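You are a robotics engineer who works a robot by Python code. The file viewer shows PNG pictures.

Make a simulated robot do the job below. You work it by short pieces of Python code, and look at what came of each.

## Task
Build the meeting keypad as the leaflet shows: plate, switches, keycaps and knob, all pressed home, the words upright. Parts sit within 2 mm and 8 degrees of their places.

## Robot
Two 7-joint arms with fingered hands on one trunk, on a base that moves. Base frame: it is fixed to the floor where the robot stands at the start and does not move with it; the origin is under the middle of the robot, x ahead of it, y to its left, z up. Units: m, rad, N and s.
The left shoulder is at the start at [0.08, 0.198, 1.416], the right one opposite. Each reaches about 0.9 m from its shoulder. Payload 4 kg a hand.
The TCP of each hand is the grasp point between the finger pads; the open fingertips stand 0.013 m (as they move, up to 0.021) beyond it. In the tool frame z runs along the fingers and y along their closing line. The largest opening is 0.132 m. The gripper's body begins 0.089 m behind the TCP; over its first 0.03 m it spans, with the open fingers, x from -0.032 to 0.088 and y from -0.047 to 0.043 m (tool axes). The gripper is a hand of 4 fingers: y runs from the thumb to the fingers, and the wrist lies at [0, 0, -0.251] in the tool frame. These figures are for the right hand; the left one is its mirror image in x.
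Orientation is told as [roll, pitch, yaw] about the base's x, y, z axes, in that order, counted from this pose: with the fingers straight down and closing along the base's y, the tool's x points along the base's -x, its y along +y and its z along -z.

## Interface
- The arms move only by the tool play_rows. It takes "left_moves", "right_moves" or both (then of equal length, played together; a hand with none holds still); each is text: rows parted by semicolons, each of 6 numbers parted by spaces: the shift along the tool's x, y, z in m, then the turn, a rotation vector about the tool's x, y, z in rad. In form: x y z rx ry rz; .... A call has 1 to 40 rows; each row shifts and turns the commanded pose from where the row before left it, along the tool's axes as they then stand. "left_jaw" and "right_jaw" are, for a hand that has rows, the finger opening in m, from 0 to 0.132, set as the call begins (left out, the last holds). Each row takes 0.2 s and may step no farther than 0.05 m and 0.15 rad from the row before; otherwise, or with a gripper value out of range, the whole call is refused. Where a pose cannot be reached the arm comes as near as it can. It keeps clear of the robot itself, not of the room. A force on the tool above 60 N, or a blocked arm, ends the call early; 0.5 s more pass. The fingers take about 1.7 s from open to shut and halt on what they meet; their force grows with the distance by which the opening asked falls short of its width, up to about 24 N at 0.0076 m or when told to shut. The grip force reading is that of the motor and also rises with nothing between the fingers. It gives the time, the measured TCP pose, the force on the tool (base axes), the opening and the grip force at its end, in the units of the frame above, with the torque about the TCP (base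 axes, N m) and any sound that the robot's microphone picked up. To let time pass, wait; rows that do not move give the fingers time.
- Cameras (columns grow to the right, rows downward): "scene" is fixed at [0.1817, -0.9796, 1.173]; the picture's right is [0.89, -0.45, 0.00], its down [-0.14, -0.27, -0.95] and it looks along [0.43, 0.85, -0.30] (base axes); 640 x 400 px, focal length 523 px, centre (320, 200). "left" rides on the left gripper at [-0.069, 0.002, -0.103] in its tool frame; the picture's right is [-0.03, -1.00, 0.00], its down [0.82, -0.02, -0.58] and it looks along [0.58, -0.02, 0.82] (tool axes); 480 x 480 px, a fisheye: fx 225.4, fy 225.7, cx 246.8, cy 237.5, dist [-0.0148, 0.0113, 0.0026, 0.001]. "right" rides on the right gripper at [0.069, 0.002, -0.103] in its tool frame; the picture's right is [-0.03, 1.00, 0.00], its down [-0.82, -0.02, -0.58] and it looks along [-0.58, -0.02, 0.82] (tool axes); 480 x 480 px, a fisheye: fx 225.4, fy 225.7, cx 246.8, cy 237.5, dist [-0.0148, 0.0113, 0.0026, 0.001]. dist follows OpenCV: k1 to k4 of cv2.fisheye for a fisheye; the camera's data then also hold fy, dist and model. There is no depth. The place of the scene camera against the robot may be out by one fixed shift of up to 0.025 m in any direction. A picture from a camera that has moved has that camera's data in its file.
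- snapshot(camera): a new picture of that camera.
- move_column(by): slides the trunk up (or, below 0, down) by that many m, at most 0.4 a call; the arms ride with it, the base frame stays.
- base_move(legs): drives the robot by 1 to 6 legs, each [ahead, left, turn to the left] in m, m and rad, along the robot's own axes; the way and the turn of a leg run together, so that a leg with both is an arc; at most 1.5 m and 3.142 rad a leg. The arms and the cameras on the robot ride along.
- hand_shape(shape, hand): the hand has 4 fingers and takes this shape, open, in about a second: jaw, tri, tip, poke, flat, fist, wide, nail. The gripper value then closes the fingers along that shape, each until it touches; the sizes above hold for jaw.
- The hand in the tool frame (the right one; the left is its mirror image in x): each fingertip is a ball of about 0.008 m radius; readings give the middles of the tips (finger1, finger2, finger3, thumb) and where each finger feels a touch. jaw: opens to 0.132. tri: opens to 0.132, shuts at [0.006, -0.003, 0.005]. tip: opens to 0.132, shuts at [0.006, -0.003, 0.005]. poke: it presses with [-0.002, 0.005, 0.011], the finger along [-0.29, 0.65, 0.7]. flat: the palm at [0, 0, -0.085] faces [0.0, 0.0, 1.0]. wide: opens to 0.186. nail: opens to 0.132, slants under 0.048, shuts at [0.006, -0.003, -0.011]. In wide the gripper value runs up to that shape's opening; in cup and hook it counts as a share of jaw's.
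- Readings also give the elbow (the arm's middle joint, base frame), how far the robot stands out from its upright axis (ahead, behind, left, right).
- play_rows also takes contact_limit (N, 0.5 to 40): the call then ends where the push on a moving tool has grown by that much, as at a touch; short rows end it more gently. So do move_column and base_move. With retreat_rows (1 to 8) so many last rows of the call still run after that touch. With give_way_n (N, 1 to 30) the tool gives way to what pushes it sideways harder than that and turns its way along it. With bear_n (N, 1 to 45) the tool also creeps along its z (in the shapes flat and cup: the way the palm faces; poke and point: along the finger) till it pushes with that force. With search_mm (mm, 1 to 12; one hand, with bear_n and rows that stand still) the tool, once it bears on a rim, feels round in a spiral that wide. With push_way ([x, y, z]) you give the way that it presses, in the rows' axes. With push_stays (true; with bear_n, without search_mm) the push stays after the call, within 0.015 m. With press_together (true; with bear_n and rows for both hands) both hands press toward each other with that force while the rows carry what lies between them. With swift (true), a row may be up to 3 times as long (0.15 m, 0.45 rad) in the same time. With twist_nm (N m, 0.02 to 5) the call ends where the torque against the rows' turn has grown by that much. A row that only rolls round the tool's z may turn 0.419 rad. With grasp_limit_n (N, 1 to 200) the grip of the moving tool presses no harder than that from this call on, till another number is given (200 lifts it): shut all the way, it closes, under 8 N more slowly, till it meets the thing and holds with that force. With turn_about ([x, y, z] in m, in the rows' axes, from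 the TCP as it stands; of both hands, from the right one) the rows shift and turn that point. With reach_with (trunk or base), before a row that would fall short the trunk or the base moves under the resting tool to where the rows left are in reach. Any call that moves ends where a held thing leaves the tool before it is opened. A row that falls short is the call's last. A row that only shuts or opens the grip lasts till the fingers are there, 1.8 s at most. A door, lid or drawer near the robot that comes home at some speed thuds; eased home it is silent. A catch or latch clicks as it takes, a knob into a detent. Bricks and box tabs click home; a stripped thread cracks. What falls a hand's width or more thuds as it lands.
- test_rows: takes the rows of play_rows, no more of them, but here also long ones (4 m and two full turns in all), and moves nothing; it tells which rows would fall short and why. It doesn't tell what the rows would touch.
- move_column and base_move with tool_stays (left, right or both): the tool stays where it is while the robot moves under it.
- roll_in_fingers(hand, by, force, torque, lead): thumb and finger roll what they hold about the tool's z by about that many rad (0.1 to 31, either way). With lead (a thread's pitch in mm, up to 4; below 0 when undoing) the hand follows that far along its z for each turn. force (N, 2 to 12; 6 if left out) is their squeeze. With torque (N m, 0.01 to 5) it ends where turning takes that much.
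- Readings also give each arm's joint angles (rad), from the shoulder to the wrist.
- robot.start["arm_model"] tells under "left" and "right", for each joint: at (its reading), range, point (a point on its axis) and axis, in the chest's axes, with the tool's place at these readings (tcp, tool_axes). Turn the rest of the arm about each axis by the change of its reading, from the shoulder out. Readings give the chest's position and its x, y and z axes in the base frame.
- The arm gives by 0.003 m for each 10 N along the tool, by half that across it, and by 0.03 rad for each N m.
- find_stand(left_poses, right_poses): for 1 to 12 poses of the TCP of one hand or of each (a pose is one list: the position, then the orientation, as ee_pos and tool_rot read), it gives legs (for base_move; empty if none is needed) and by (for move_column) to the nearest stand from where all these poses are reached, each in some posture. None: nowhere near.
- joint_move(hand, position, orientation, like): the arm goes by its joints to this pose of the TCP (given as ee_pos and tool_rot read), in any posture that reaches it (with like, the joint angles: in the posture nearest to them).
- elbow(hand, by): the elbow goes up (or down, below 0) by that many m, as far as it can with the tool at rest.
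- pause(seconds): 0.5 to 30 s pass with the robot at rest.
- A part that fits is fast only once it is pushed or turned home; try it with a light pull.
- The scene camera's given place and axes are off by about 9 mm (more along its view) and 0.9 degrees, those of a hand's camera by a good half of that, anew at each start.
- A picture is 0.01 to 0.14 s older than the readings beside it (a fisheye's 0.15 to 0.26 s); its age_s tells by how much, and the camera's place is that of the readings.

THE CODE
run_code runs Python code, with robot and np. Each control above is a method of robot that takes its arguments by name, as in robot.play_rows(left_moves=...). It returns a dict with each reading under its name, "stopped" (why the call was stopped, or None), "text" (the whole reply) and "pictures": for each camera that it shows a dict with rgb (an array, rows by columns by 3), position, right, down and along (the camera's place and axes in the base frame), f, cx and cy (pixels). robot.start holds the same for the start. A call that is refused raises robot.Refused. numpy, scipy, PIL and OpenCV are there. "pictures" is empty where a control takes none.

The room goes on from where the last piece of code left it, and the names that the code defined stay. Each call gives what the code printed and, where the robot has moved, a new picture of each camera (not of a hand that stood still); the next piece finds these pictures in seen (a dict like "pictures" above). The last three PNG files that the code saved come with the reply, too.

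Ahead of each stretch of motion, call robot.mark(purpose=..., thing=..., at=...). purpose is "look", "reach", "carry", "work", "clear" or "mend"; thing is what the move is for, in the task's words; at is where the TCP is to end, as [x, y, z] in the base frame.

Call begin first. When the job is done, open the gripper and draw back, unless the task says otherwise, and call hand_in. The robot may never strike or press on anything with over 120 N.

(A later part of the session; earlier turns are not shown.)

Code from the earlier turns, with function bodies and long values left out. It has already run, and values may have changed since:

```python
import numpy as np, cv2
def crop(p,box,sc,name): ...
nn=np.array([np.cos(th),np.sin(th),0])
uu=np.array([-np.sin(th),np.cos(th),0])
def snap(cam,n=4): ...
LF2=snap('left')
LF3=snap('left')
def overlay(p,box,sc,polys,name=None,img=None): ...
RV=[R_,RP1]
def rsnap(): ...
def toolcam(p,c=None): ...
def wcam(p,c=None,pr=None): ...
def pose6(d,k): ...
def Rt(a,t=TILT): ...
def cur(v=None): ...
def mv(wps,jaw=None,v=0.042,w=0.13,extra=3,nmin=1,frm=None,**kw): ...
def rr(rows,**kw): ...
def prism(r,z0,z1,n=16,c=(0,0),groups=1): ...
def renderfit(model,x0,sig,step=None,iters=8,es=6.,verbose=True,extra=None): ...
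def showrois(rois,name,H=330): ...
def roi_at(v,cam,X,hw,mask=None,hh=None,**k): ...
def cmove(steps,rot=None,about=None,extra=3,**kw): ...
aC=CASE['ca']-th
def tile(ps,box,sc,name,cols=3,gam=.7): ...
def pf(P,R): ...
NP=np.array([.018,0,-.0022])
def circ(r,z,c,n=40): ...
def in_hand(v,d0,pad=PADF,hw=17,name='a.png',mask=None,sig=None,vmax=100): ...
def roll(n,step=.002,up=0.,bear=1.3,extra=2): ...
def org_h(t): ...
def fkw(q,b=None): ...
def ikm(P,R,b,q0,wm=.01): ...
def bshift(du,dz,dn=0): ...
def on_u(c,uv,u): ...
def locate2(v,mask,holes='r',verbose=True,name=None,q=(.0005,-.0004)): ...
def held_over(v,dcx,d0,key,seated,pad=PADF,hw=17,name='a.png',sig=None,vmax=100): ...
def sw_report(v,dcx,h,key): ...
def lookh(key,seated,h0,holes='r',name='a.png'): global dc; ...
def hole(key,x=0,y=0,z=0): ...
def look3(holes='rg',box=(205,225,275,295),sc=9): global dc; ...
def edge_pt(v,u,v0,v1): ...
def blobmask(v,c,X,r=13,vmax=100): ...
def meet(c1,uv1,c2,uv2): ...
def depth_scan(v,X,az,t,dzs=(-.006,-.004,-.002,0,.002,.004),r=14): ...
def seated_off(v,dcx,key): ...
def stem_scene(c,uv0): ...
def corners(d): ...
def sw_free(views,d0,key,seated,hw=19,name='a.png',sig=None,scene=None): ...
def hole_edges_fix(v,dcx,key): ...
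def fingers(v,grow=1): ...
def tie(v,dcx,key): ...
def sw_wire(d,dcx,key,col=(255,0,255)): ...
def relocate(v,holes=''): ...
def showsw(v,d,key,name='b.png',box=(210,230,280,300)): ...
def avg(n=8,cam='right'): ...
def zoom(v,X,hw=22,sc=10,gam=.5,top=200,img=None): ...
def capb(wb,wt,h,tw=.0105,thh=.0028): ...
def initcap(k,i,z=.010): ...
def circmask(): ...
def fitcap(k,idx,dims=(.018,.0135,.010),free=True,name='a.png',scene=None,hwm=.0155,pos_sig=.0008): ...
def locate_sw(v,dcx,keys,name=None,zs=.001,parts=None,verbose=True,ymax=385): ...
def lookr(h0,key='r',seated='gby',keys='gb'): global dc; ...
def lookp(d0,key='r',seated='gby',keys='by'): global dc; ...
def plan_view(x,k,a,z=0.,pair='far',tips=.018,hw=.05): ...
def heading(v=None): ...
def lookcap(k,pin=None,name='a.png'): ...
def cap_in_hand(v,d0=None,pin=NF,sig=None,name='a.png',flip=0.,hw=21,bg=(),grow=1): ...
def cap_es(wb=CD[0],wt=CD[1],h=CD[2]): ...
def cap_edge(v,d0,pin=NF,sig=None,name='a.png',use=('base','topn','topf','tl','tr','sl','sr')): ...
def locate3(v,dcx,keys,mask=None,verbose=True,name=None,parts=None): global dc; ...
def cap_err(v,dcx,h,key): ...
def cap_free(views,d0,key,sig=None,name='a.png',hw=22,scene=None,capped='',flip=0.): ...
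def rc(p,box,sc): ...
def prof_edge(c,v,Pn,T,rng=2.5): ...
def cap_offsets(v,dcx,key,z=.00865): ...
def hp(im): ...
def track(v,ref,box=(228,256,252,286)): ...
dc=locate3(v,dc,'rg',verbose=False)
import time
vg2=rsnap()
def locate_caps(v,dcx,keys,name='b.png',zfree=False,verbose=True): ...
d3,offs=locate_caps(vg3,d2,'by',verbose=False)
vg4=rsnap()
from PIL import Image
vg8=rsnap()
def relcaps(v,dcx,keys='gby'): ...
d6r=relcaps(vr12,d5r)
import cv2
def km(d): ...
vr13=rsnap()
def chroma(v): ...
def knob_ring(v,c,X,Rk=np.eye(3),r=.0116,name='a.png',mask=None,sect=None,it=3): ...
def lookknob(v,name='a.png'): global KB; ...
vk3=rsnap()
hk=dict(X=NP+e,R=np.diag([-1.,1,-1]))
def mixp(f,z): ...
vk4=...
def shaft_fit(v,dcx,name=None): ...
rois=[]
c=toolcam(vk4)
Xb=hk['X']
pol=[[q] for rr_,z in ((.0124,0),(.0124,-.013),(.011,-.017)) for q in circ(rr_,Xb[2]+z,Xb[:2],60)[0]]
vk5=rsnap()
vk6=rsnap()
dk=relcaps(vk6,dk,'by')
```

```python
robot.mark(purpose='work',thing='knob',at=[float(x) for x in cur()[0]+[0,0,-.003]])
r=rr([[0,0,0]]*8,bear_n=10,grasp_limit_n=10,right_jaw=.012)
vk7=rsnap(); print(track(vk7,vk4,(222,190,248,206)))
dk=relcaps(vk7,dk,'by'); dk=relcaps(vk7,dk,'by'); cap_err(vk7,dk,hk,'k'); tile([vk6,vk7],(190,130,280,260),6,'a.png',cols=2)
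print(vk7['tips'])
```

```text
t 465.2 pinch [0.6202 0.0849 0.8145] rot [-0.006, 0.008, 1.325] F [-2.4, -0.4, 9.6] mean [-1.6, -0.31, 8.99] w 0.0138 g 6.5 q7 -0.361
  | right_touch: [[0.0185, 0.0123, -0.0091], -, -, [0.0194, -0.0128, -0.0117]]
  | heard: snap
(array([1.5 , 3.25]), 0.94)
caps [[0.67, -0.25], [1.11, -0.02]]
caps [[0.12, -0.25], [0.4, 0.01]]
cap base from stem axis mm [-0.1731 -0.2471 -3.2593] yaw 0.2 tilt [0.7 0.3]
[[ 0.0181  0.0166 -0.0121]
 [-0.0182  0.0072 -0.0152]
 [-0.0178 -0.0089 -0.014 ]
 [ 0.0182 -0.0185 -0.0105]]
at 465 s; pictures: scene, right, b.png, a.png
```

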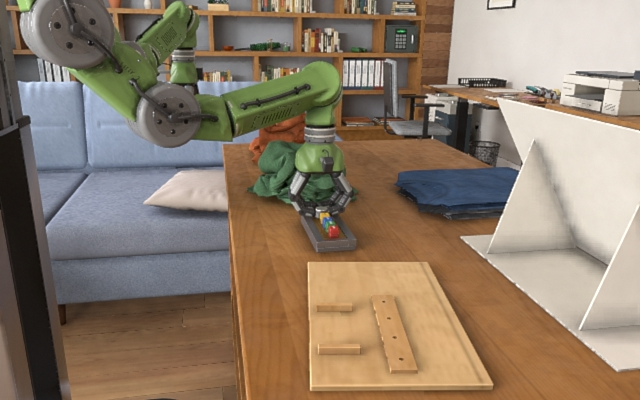

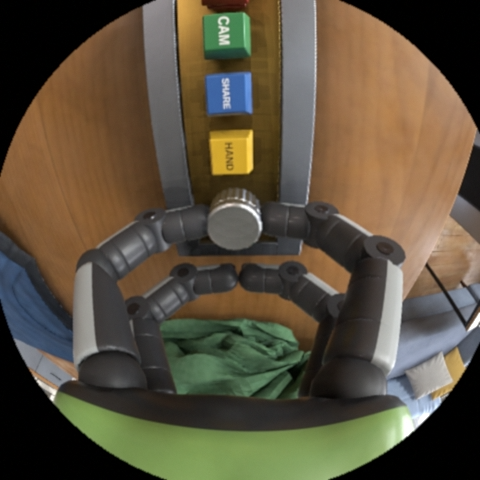

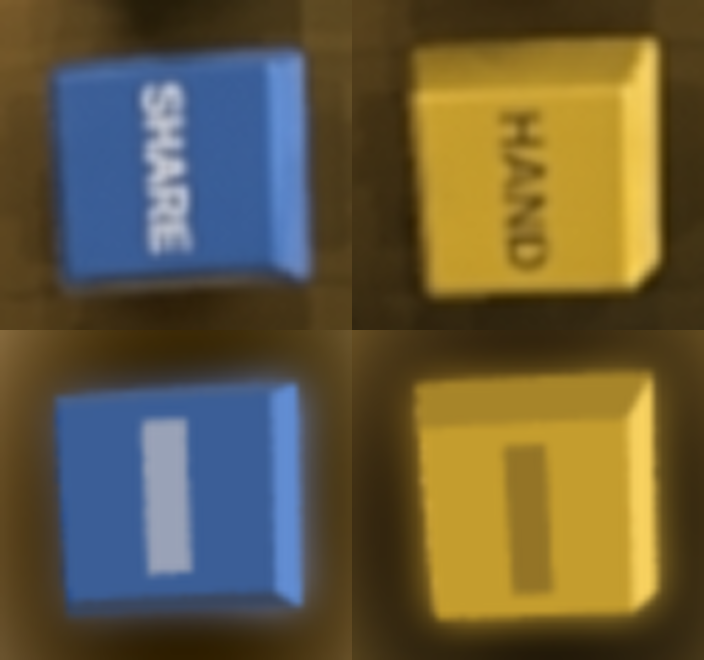

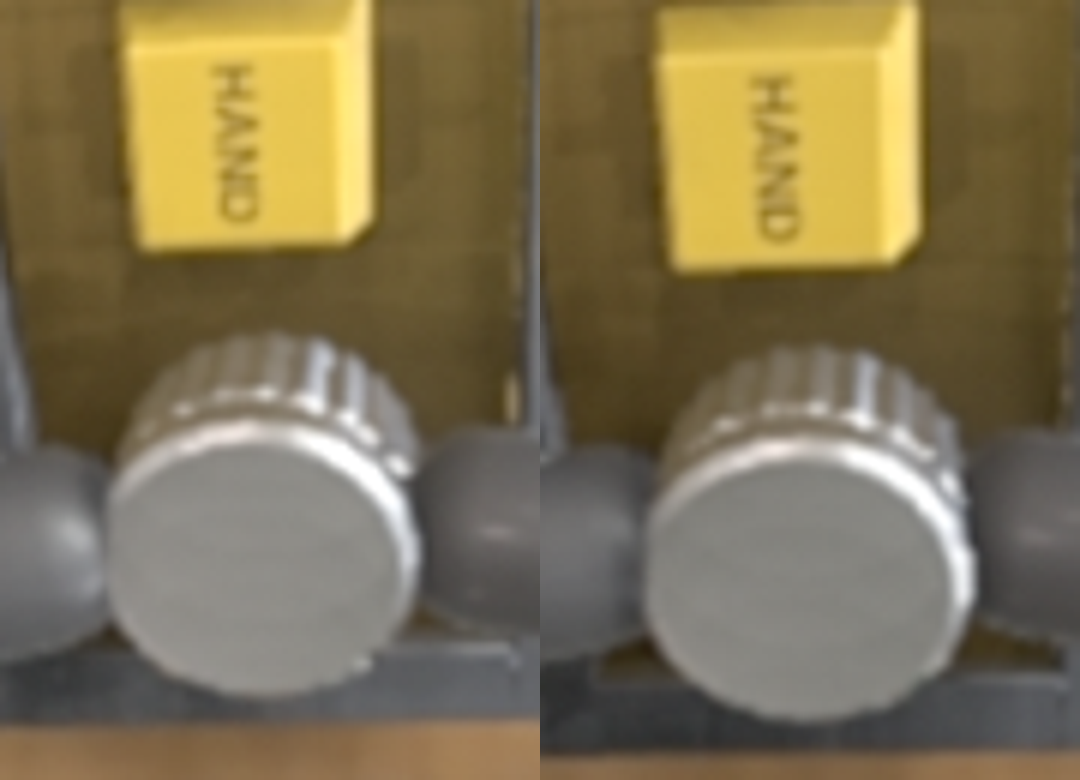

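```python
robot.mark(purpose='work',thing='knob',at=[float(x) for x in cur()[0]+[0,0,.005]])
r=rr([[0,0,-.002],[0,0,-.0025],[0,0,-.002],[0,0,-.0013],[0,0,-.0008]]+[[0,0,0]]*3)
vk8=rsnap(); print(track(vk8,vk4,(222,190,248,206)))
dk=relcaps(vk8,dk,'by'); dk=relcaps(vk8,dk,'by'); cap_err(vk8,dk,hk,'k'); tile([vk6,vk7,vk8],(190,130,280,260),4,'a.png',cols=3)
```

```text
t 467.3 pinch [0.62   0.0836 0.8195] rot [-0.003, 0.007, 1.325] F [0.9, 1.2, -3.2] mean [0.76, 1.18, -3.45] w 0.0129 g 3.1 q7 -0.38
  | right_touch: [[0.0182, 0.0109, -0.0107], -, -, [0.0179, -0.0128, -0.0106]]
(array([ 1.   , -0.625]), 0.95)
caps [[-0.37, -0.23], [-0.19, -0.04]]
caps [[0.08, -0.22], [0.36, -0.06]]
cap base from stem axis mm [-0.8962  0.1713  1.6028] yaw 0.1 tilt [0.7 0.2]
at 467 s; pictures: scene, right, b.png, a.png
```

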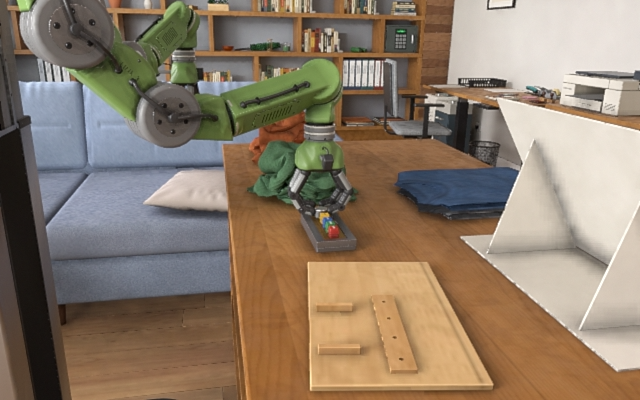

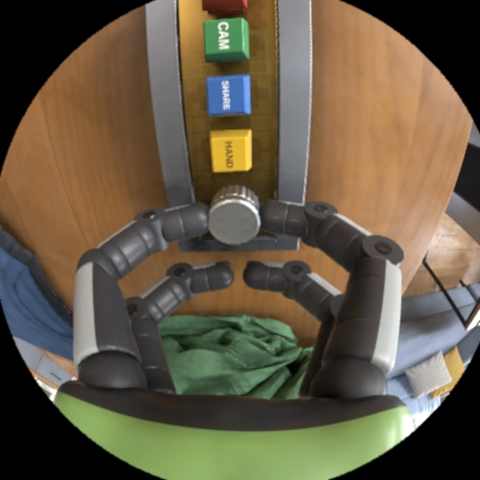

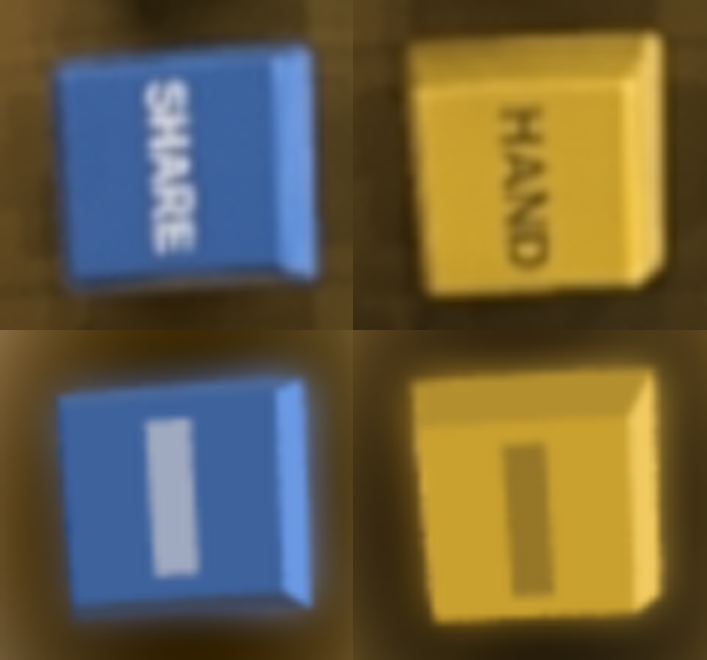

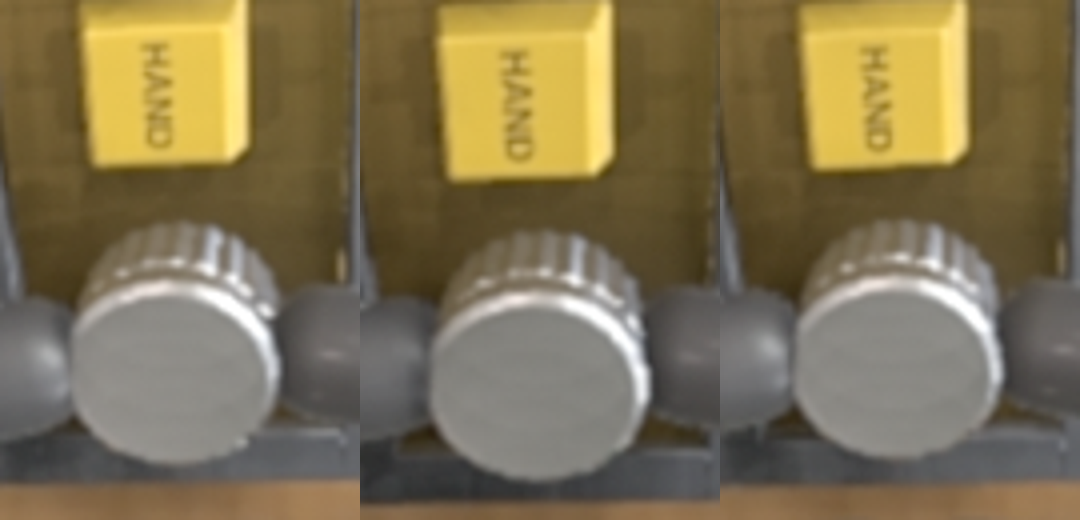

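```python
for v in (vk6,vk7,vk8):
    d=relcaps(v,relcaps(v,dk,'by'),'by'); c=wcam(v,None,cur(v)); p,Rq=pose6(d,'c')
    X,r_=knob_ring(v,c,p+Rq@[.0502,0,.016],Rq,name='c.png'); print('top disc in case mm',Rq.T@(X-p)*1e3)
pics=[]
for n,x in list(globals().items()):
    if isinstance(x,dict) and 'rgb' in x and not any(x is y for y in RV): pics.append((n,x))
    elif isinstance(x,list) and n!='RV' and len(x) and isinstance(x[0],dict) and 'rgb' in x[0]: pics+= [('%s%d'%(n,i),y) for i,y in enumerate(x) if isinstance(y,dict) and 'rgb' in y and not any(y is z for z in RV)]
print([n for n,_ in pics])
ths=[]
for n,x in pics[:48]:
    im=cv2.resize(x['rgb'],(160,160)).copy(); cv2.putText(im,n,(2,12),0,.45,(255,255,0),1); ths.append(im)
while len(ths)%8: ths.append(np.zeros((160,160,3),np.uint8))
Image.fromarray(np.vstack([np.hstack(ths[i:i+8]) for i in range(0,len(ths),8)])).save('a.png')
```

```text
caps [[-0.0, -0.23], [0.28, -0.05]]
caps [[-0.0, -0.23], [0.35, -0.03]]
n 20 r 14.10 rms 0.41
top disc in case mm [52.8541 -1.7319 16.    ]
caps [[0.53, -0.26], [0.98, -0.03]]
caps [[0.12, -0.25], [0.4, 0.01]]
n 24 r 14.45 rms 0.54
top disc in case mm [51.6579  2.1657 16.    ]
caps [[0.07, -0.23], [0.38, -0.06]]
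caps [[0.06, -0.24], [0.39, -0.06]]
n 12 r 12.64 rms 0.31
top disc in case mm [50.1204 -0.2375 16.    ]
['s', 'S', 'L_', 's2', 'LF1', 'LF2', 'LF3', 'C1', 'C2', 'C3', 'LP', 'c', 'SS', 'SS2', 'c5', 'cD1', 'cD2', 'SS3', 'cE', 'LL', 'ss', 'cS', 'cH', 'c6', 'c13', 'cE2', 'cE1', 'v16', 'cS2', 'cs_', 'cK', 'ct', 'cY', 'c9', 'cs0', 'cG', 'c8', 'c14', 'c15', 'cg', 'c_', 'c22', 'c19', 'sa', 'sc_', 's0', 's1', 'cams0', 'cams1', 'cams2']
at 467 s; pictures: b.png, c.png, a.png
```

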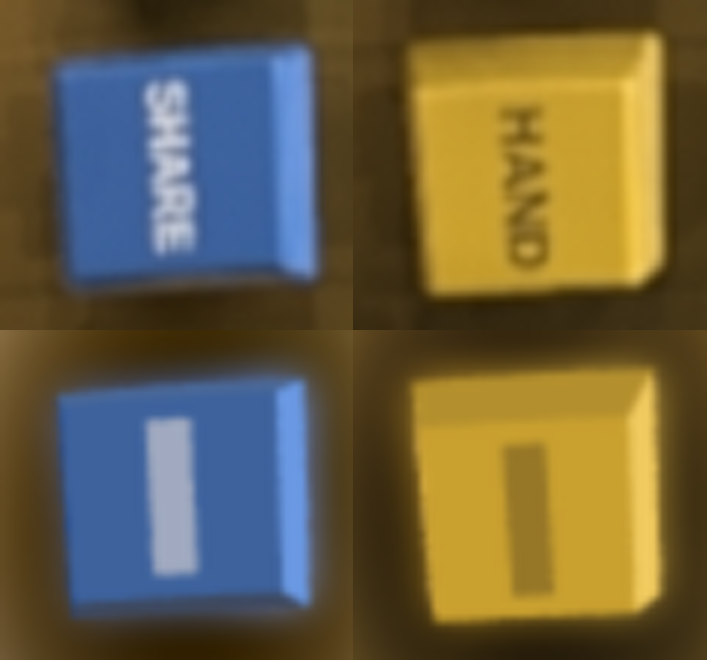

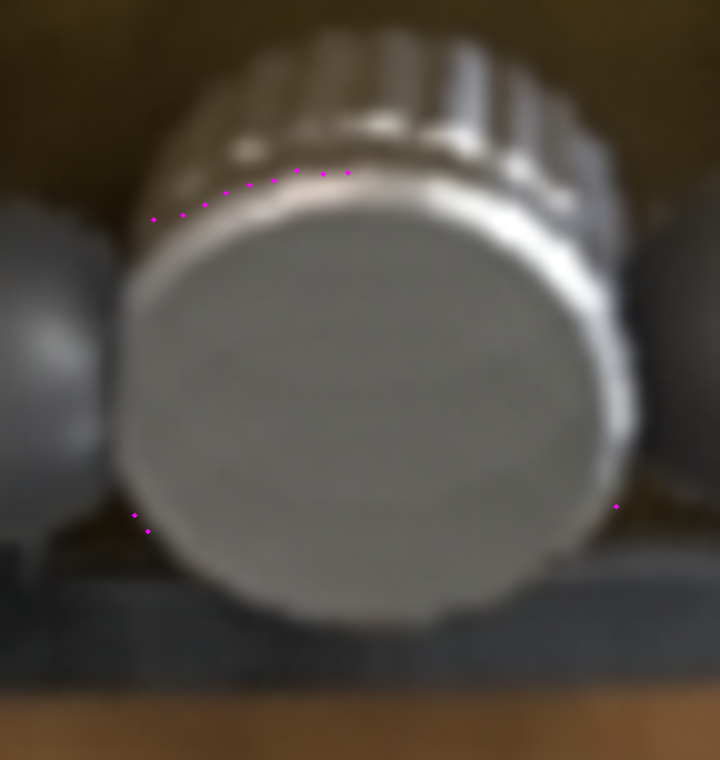

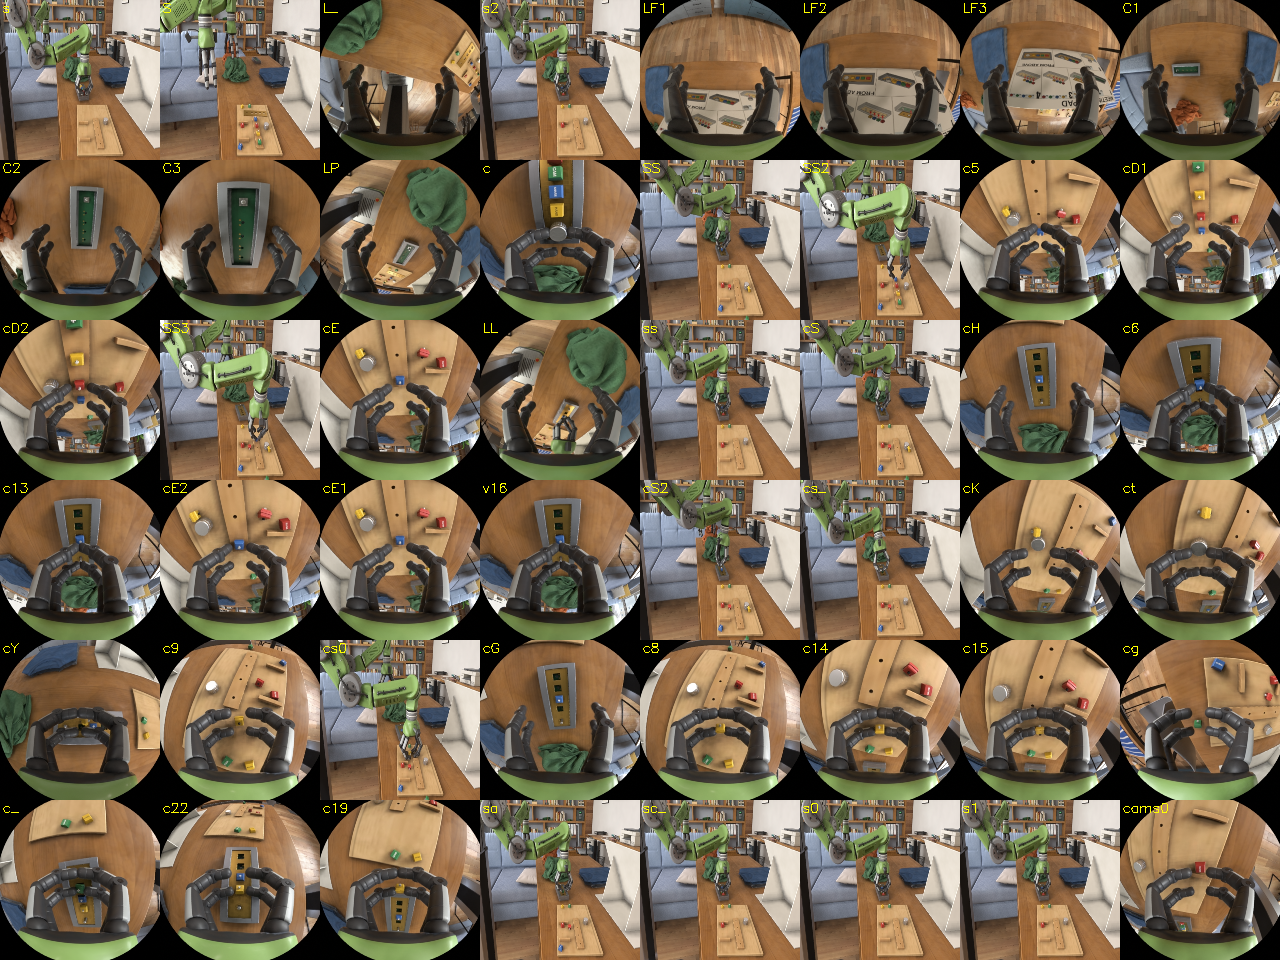

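```python
P,R=cur(); Pe=P+[0,0,.125]-.02*nn-.01*uu
robot.mark(purpose='clear',thing='knob',at=[float(x) for x in Pe])
r=rr([[0,0,0],[0,0,0],[0,0,-.002],[0,0,-.008],[0,0,-.014]],right_jaw=.05,grasp_limit_n=200)
vf0=rsnap()
r=mv([(Pe,Rt(aC,0))],jaw=.1,v=.03,extra=3)
time.sleep(.3)
vf1=rsnap()
Image.fromarray(np.rot90(vf1['rgb'][20:260,170:310],1)).resize((1200,700),Image.BICUBIC).save('a.png')
Image.fromarray(np.rot90(LF3['rgb'][120:350,130:420],2)).resize((1160,920),Image.BICUBIC).save('b.png')
Image.fromarray(np.rot90(LF2['rgb'][190:400,120:380],2)).resize((1300,1050),Image.BICUBIC).save('c.png')
```

```text
t 469.7 pinch [0.6196 0.0848 0.8445] rot [-0.005, 0.007, 1.327] F [0.1, 0.0, -0.7] mean None w 0.0494 g 0.2 q7 -0.449
t 471.4 pinch [0.5998 0.074  0.9435] rot [0.001, -0.001, 1.326] F [-1.0, -0.2, -0.9] mean [-0.5, 0.1, 0.26] w 0.0998 g 0.1 q7 -0.833
at 471 s; pictures: scene, right, a.png, b.png, c.png
```

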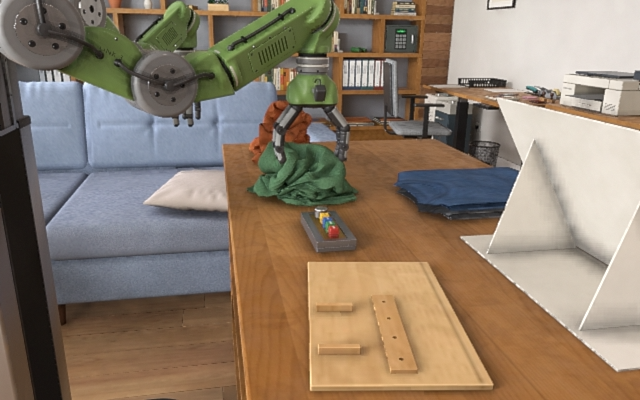

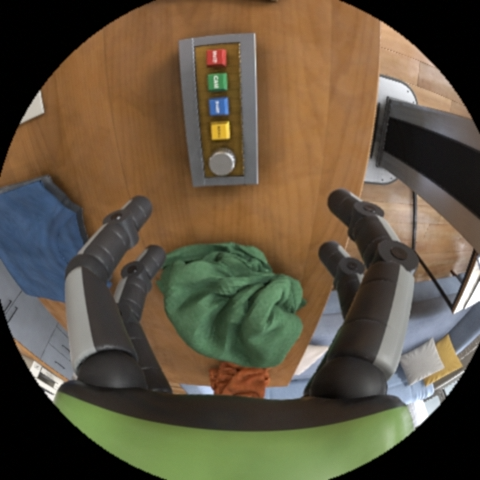

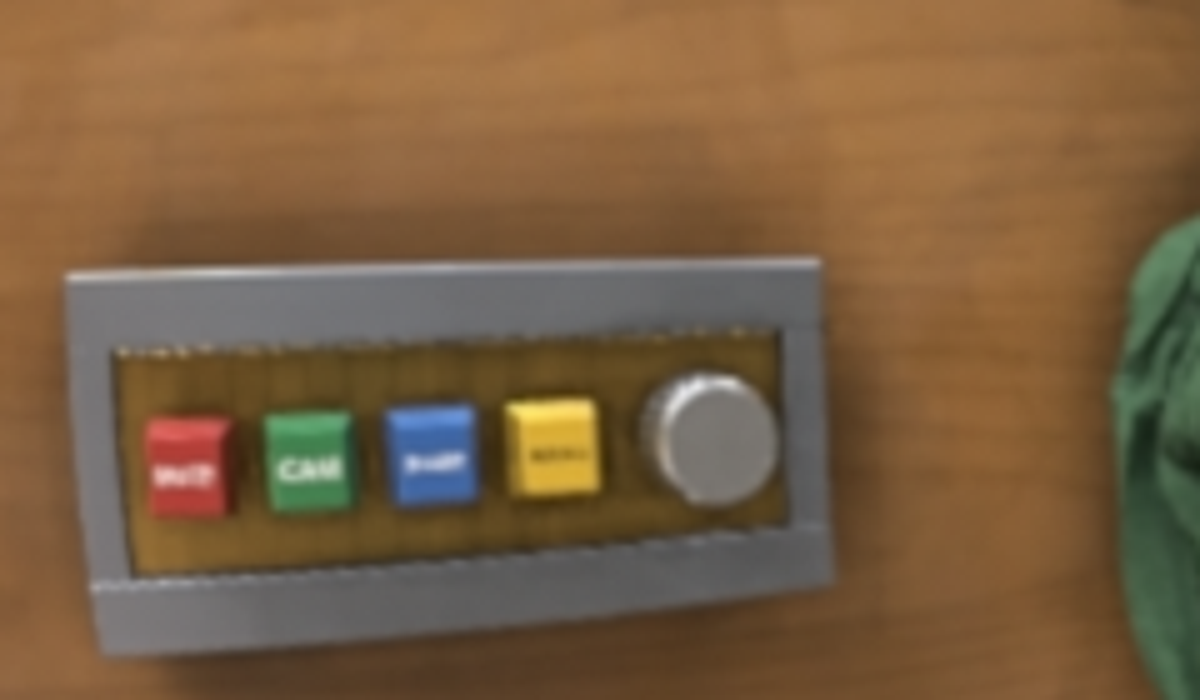

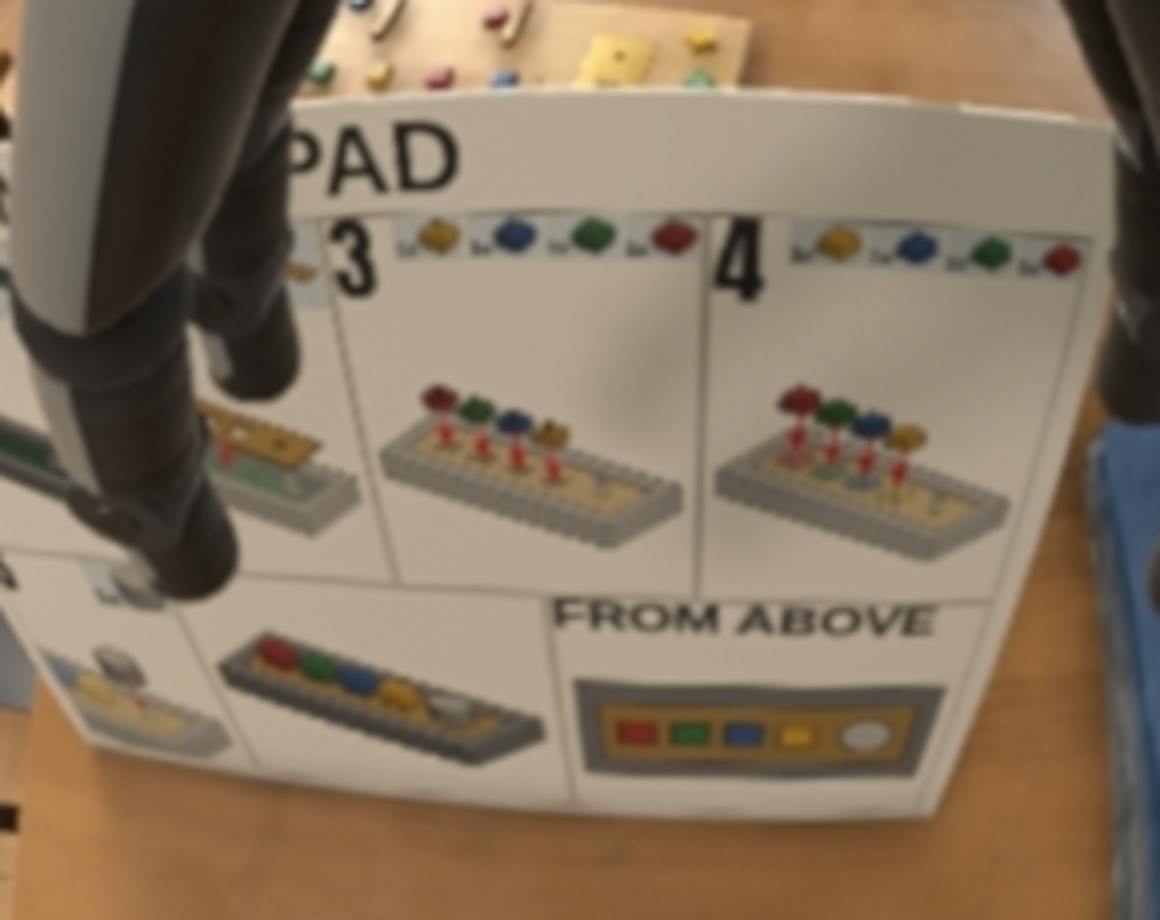

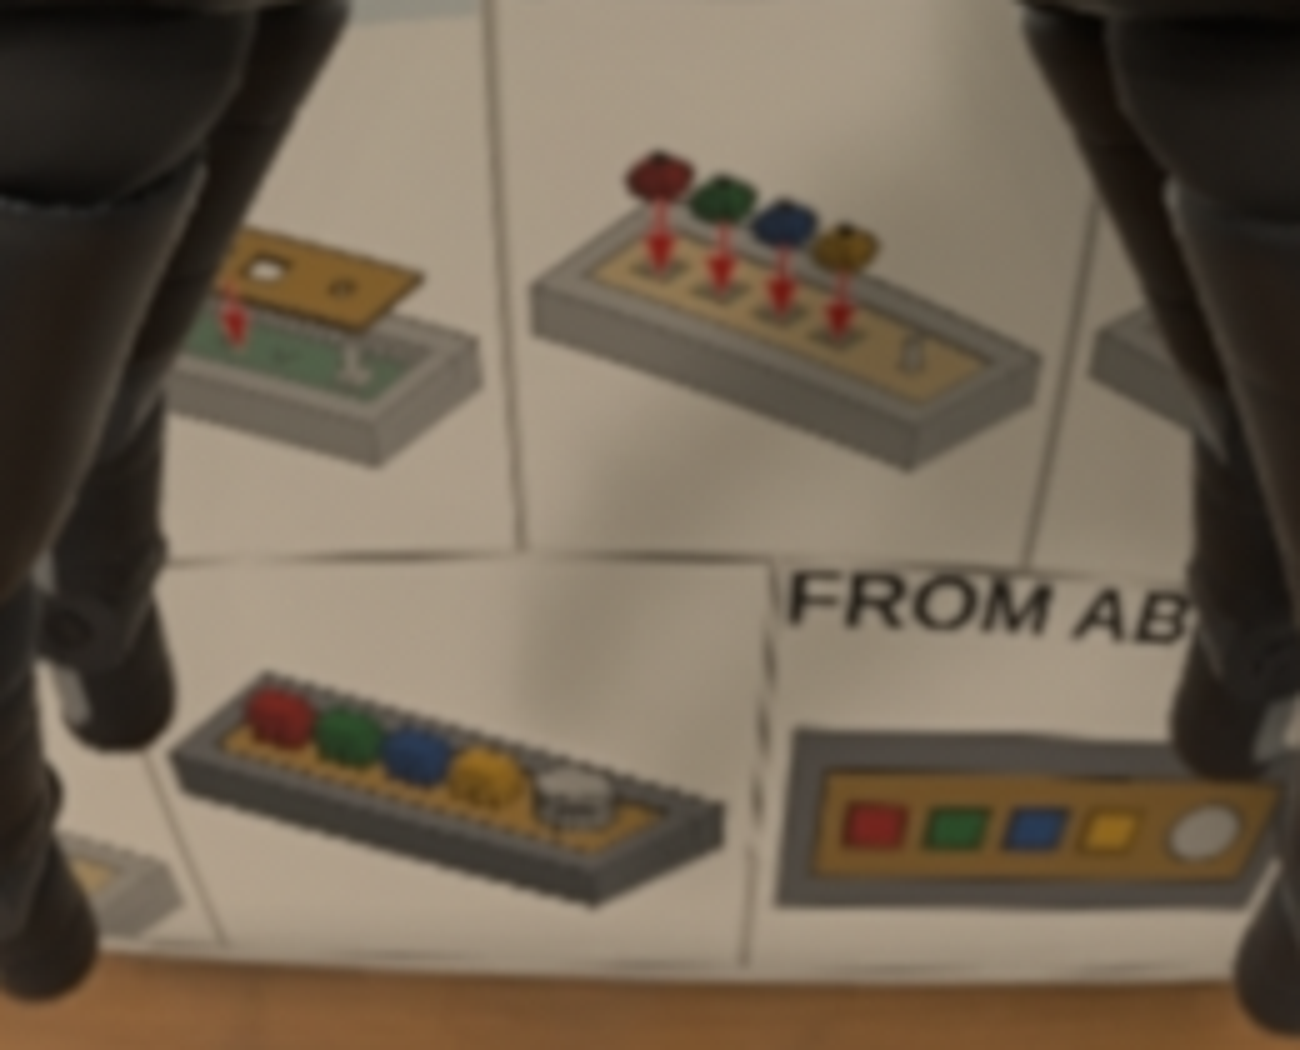

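```python
d,offs=locate_caps(vr13,d6r,'rgby',zfree=False,verbose=True)
d,offs=locate_caps(vf1,dk,'rgby',zfree=False,verbose=True)
c=wcam(vf1,None,cur(vf1)); p,Rq=pose6(d,'c')
X,r_=knob_ring(vf1,c,p+Rq@[.0502,0,.0157],Rq,name='c.png'); print('knob top in case mm',Rq.T@(X-p)*1e3)
s=snap('scene'); crop(s,(295,200,365,256),12,'a.png')
```

```text
n 81 of 81 rms px 0.13 cx=605.97(0.75) cy=-140.35(2.91) cz=825.01(0.07) ca=1319.81(0.63) cr=0.01(2.00) cp=0.85(1.71)
it 2 rms 6.1 x=1.00(0.04) y=0.04(0.02) a=-13.80(4.39)
it 3 rms 4.7 x=1.48(0.05) y=-0.04(0.03) a=-15.78(5.35)
it 5 rms 4.0 x=1.30(0.04) y=0.11(0.02) a=-5.98(3.59)
it 5 rms 3.6 x=1.60(0.04) y=0.15(0.02) a=-5.53(3.47)
n 118 of 118 rms px 0.13 cx=606.57(0.04) cy=-137.13(0.10) cz=822.91(0.16) ca=1325.61(0.85) cr=-0.81(1.97) cp=-0.29(2.52)
it 4 rms 4.5 x=0.52(0.08) y=-0.31(0.04) a=-22.41(8.43)
it 4 rms 4.3 x=0.46(0.10) y=-0.38(0.05) a=-15.68(9.51)
it 2 rms 4.8 x=0.36(0.09) y=-0.33(0.04) a=7.94(6.67)
it 2 rms 3.9 x=0.66(0.08) y=-0.12(0.05) a=-3.40(7.91)
n 61 r 13.47 rms 0.43
knob top in case mm [49.3624  0.4264 15.7   ]
at 471 s; pictures: b.png, c.png, a.png
```

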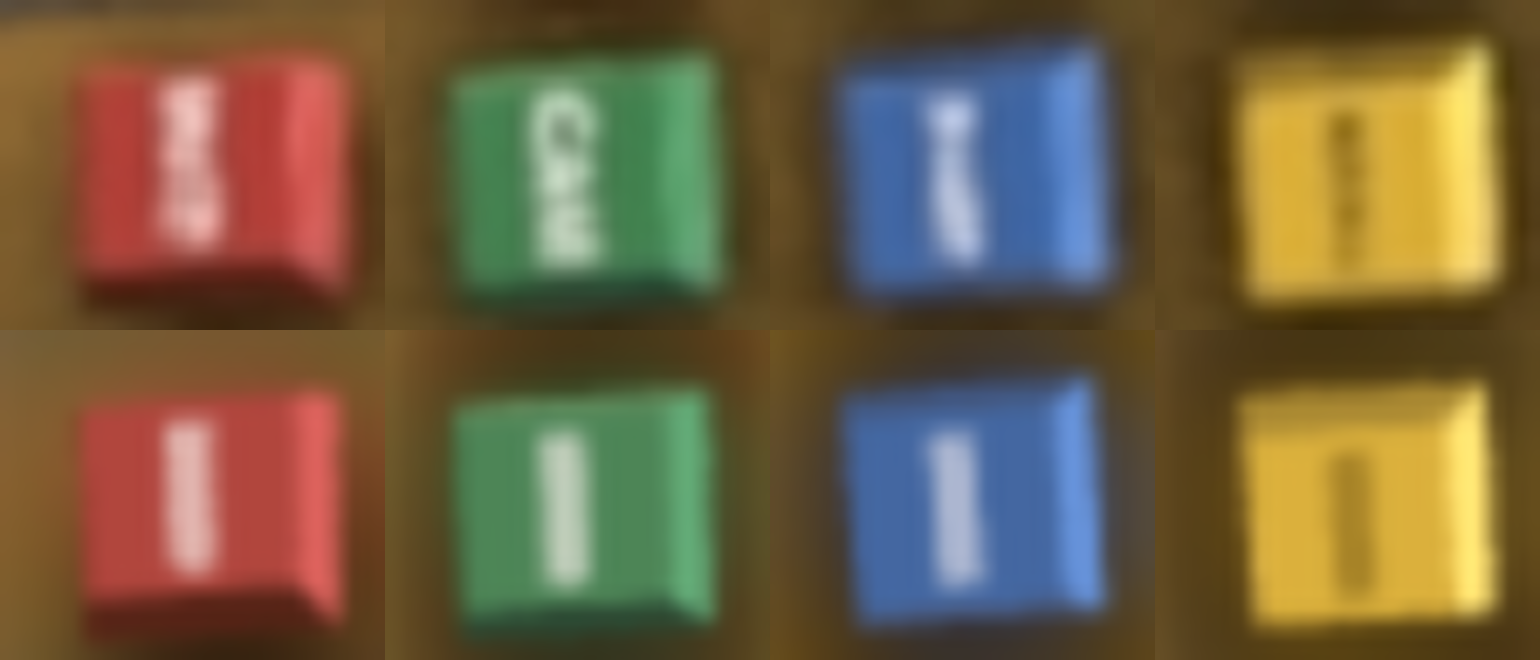

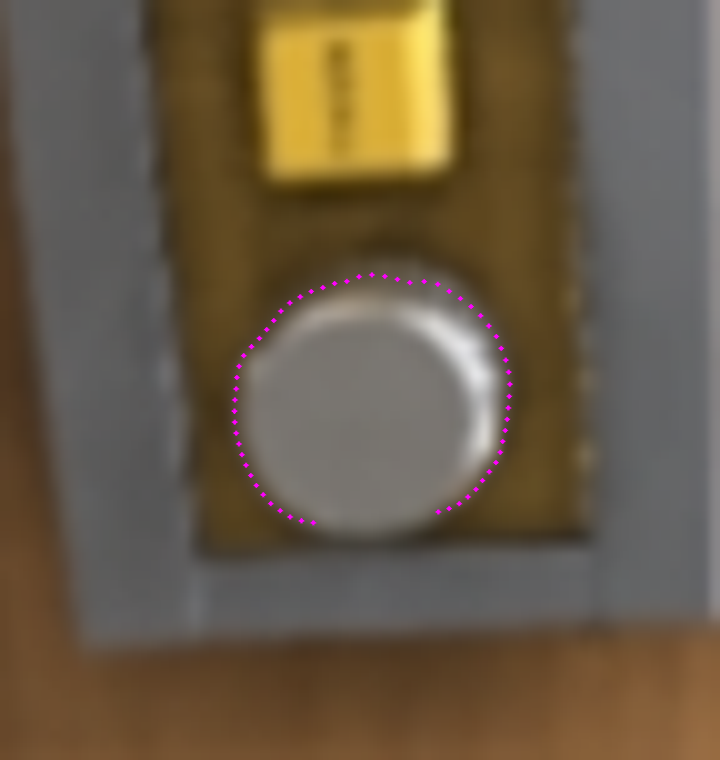

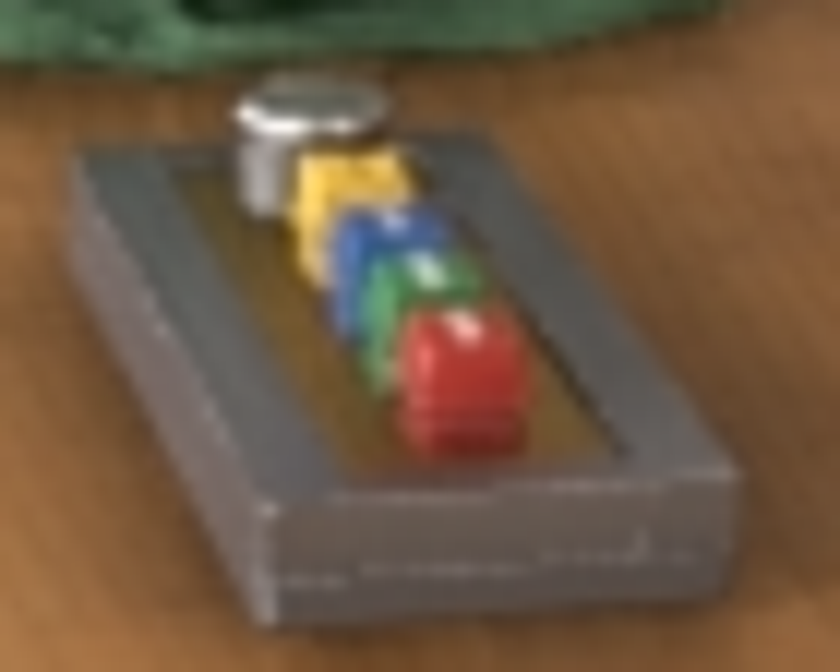

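Request:
hand_in()

```text
Handed in.
```

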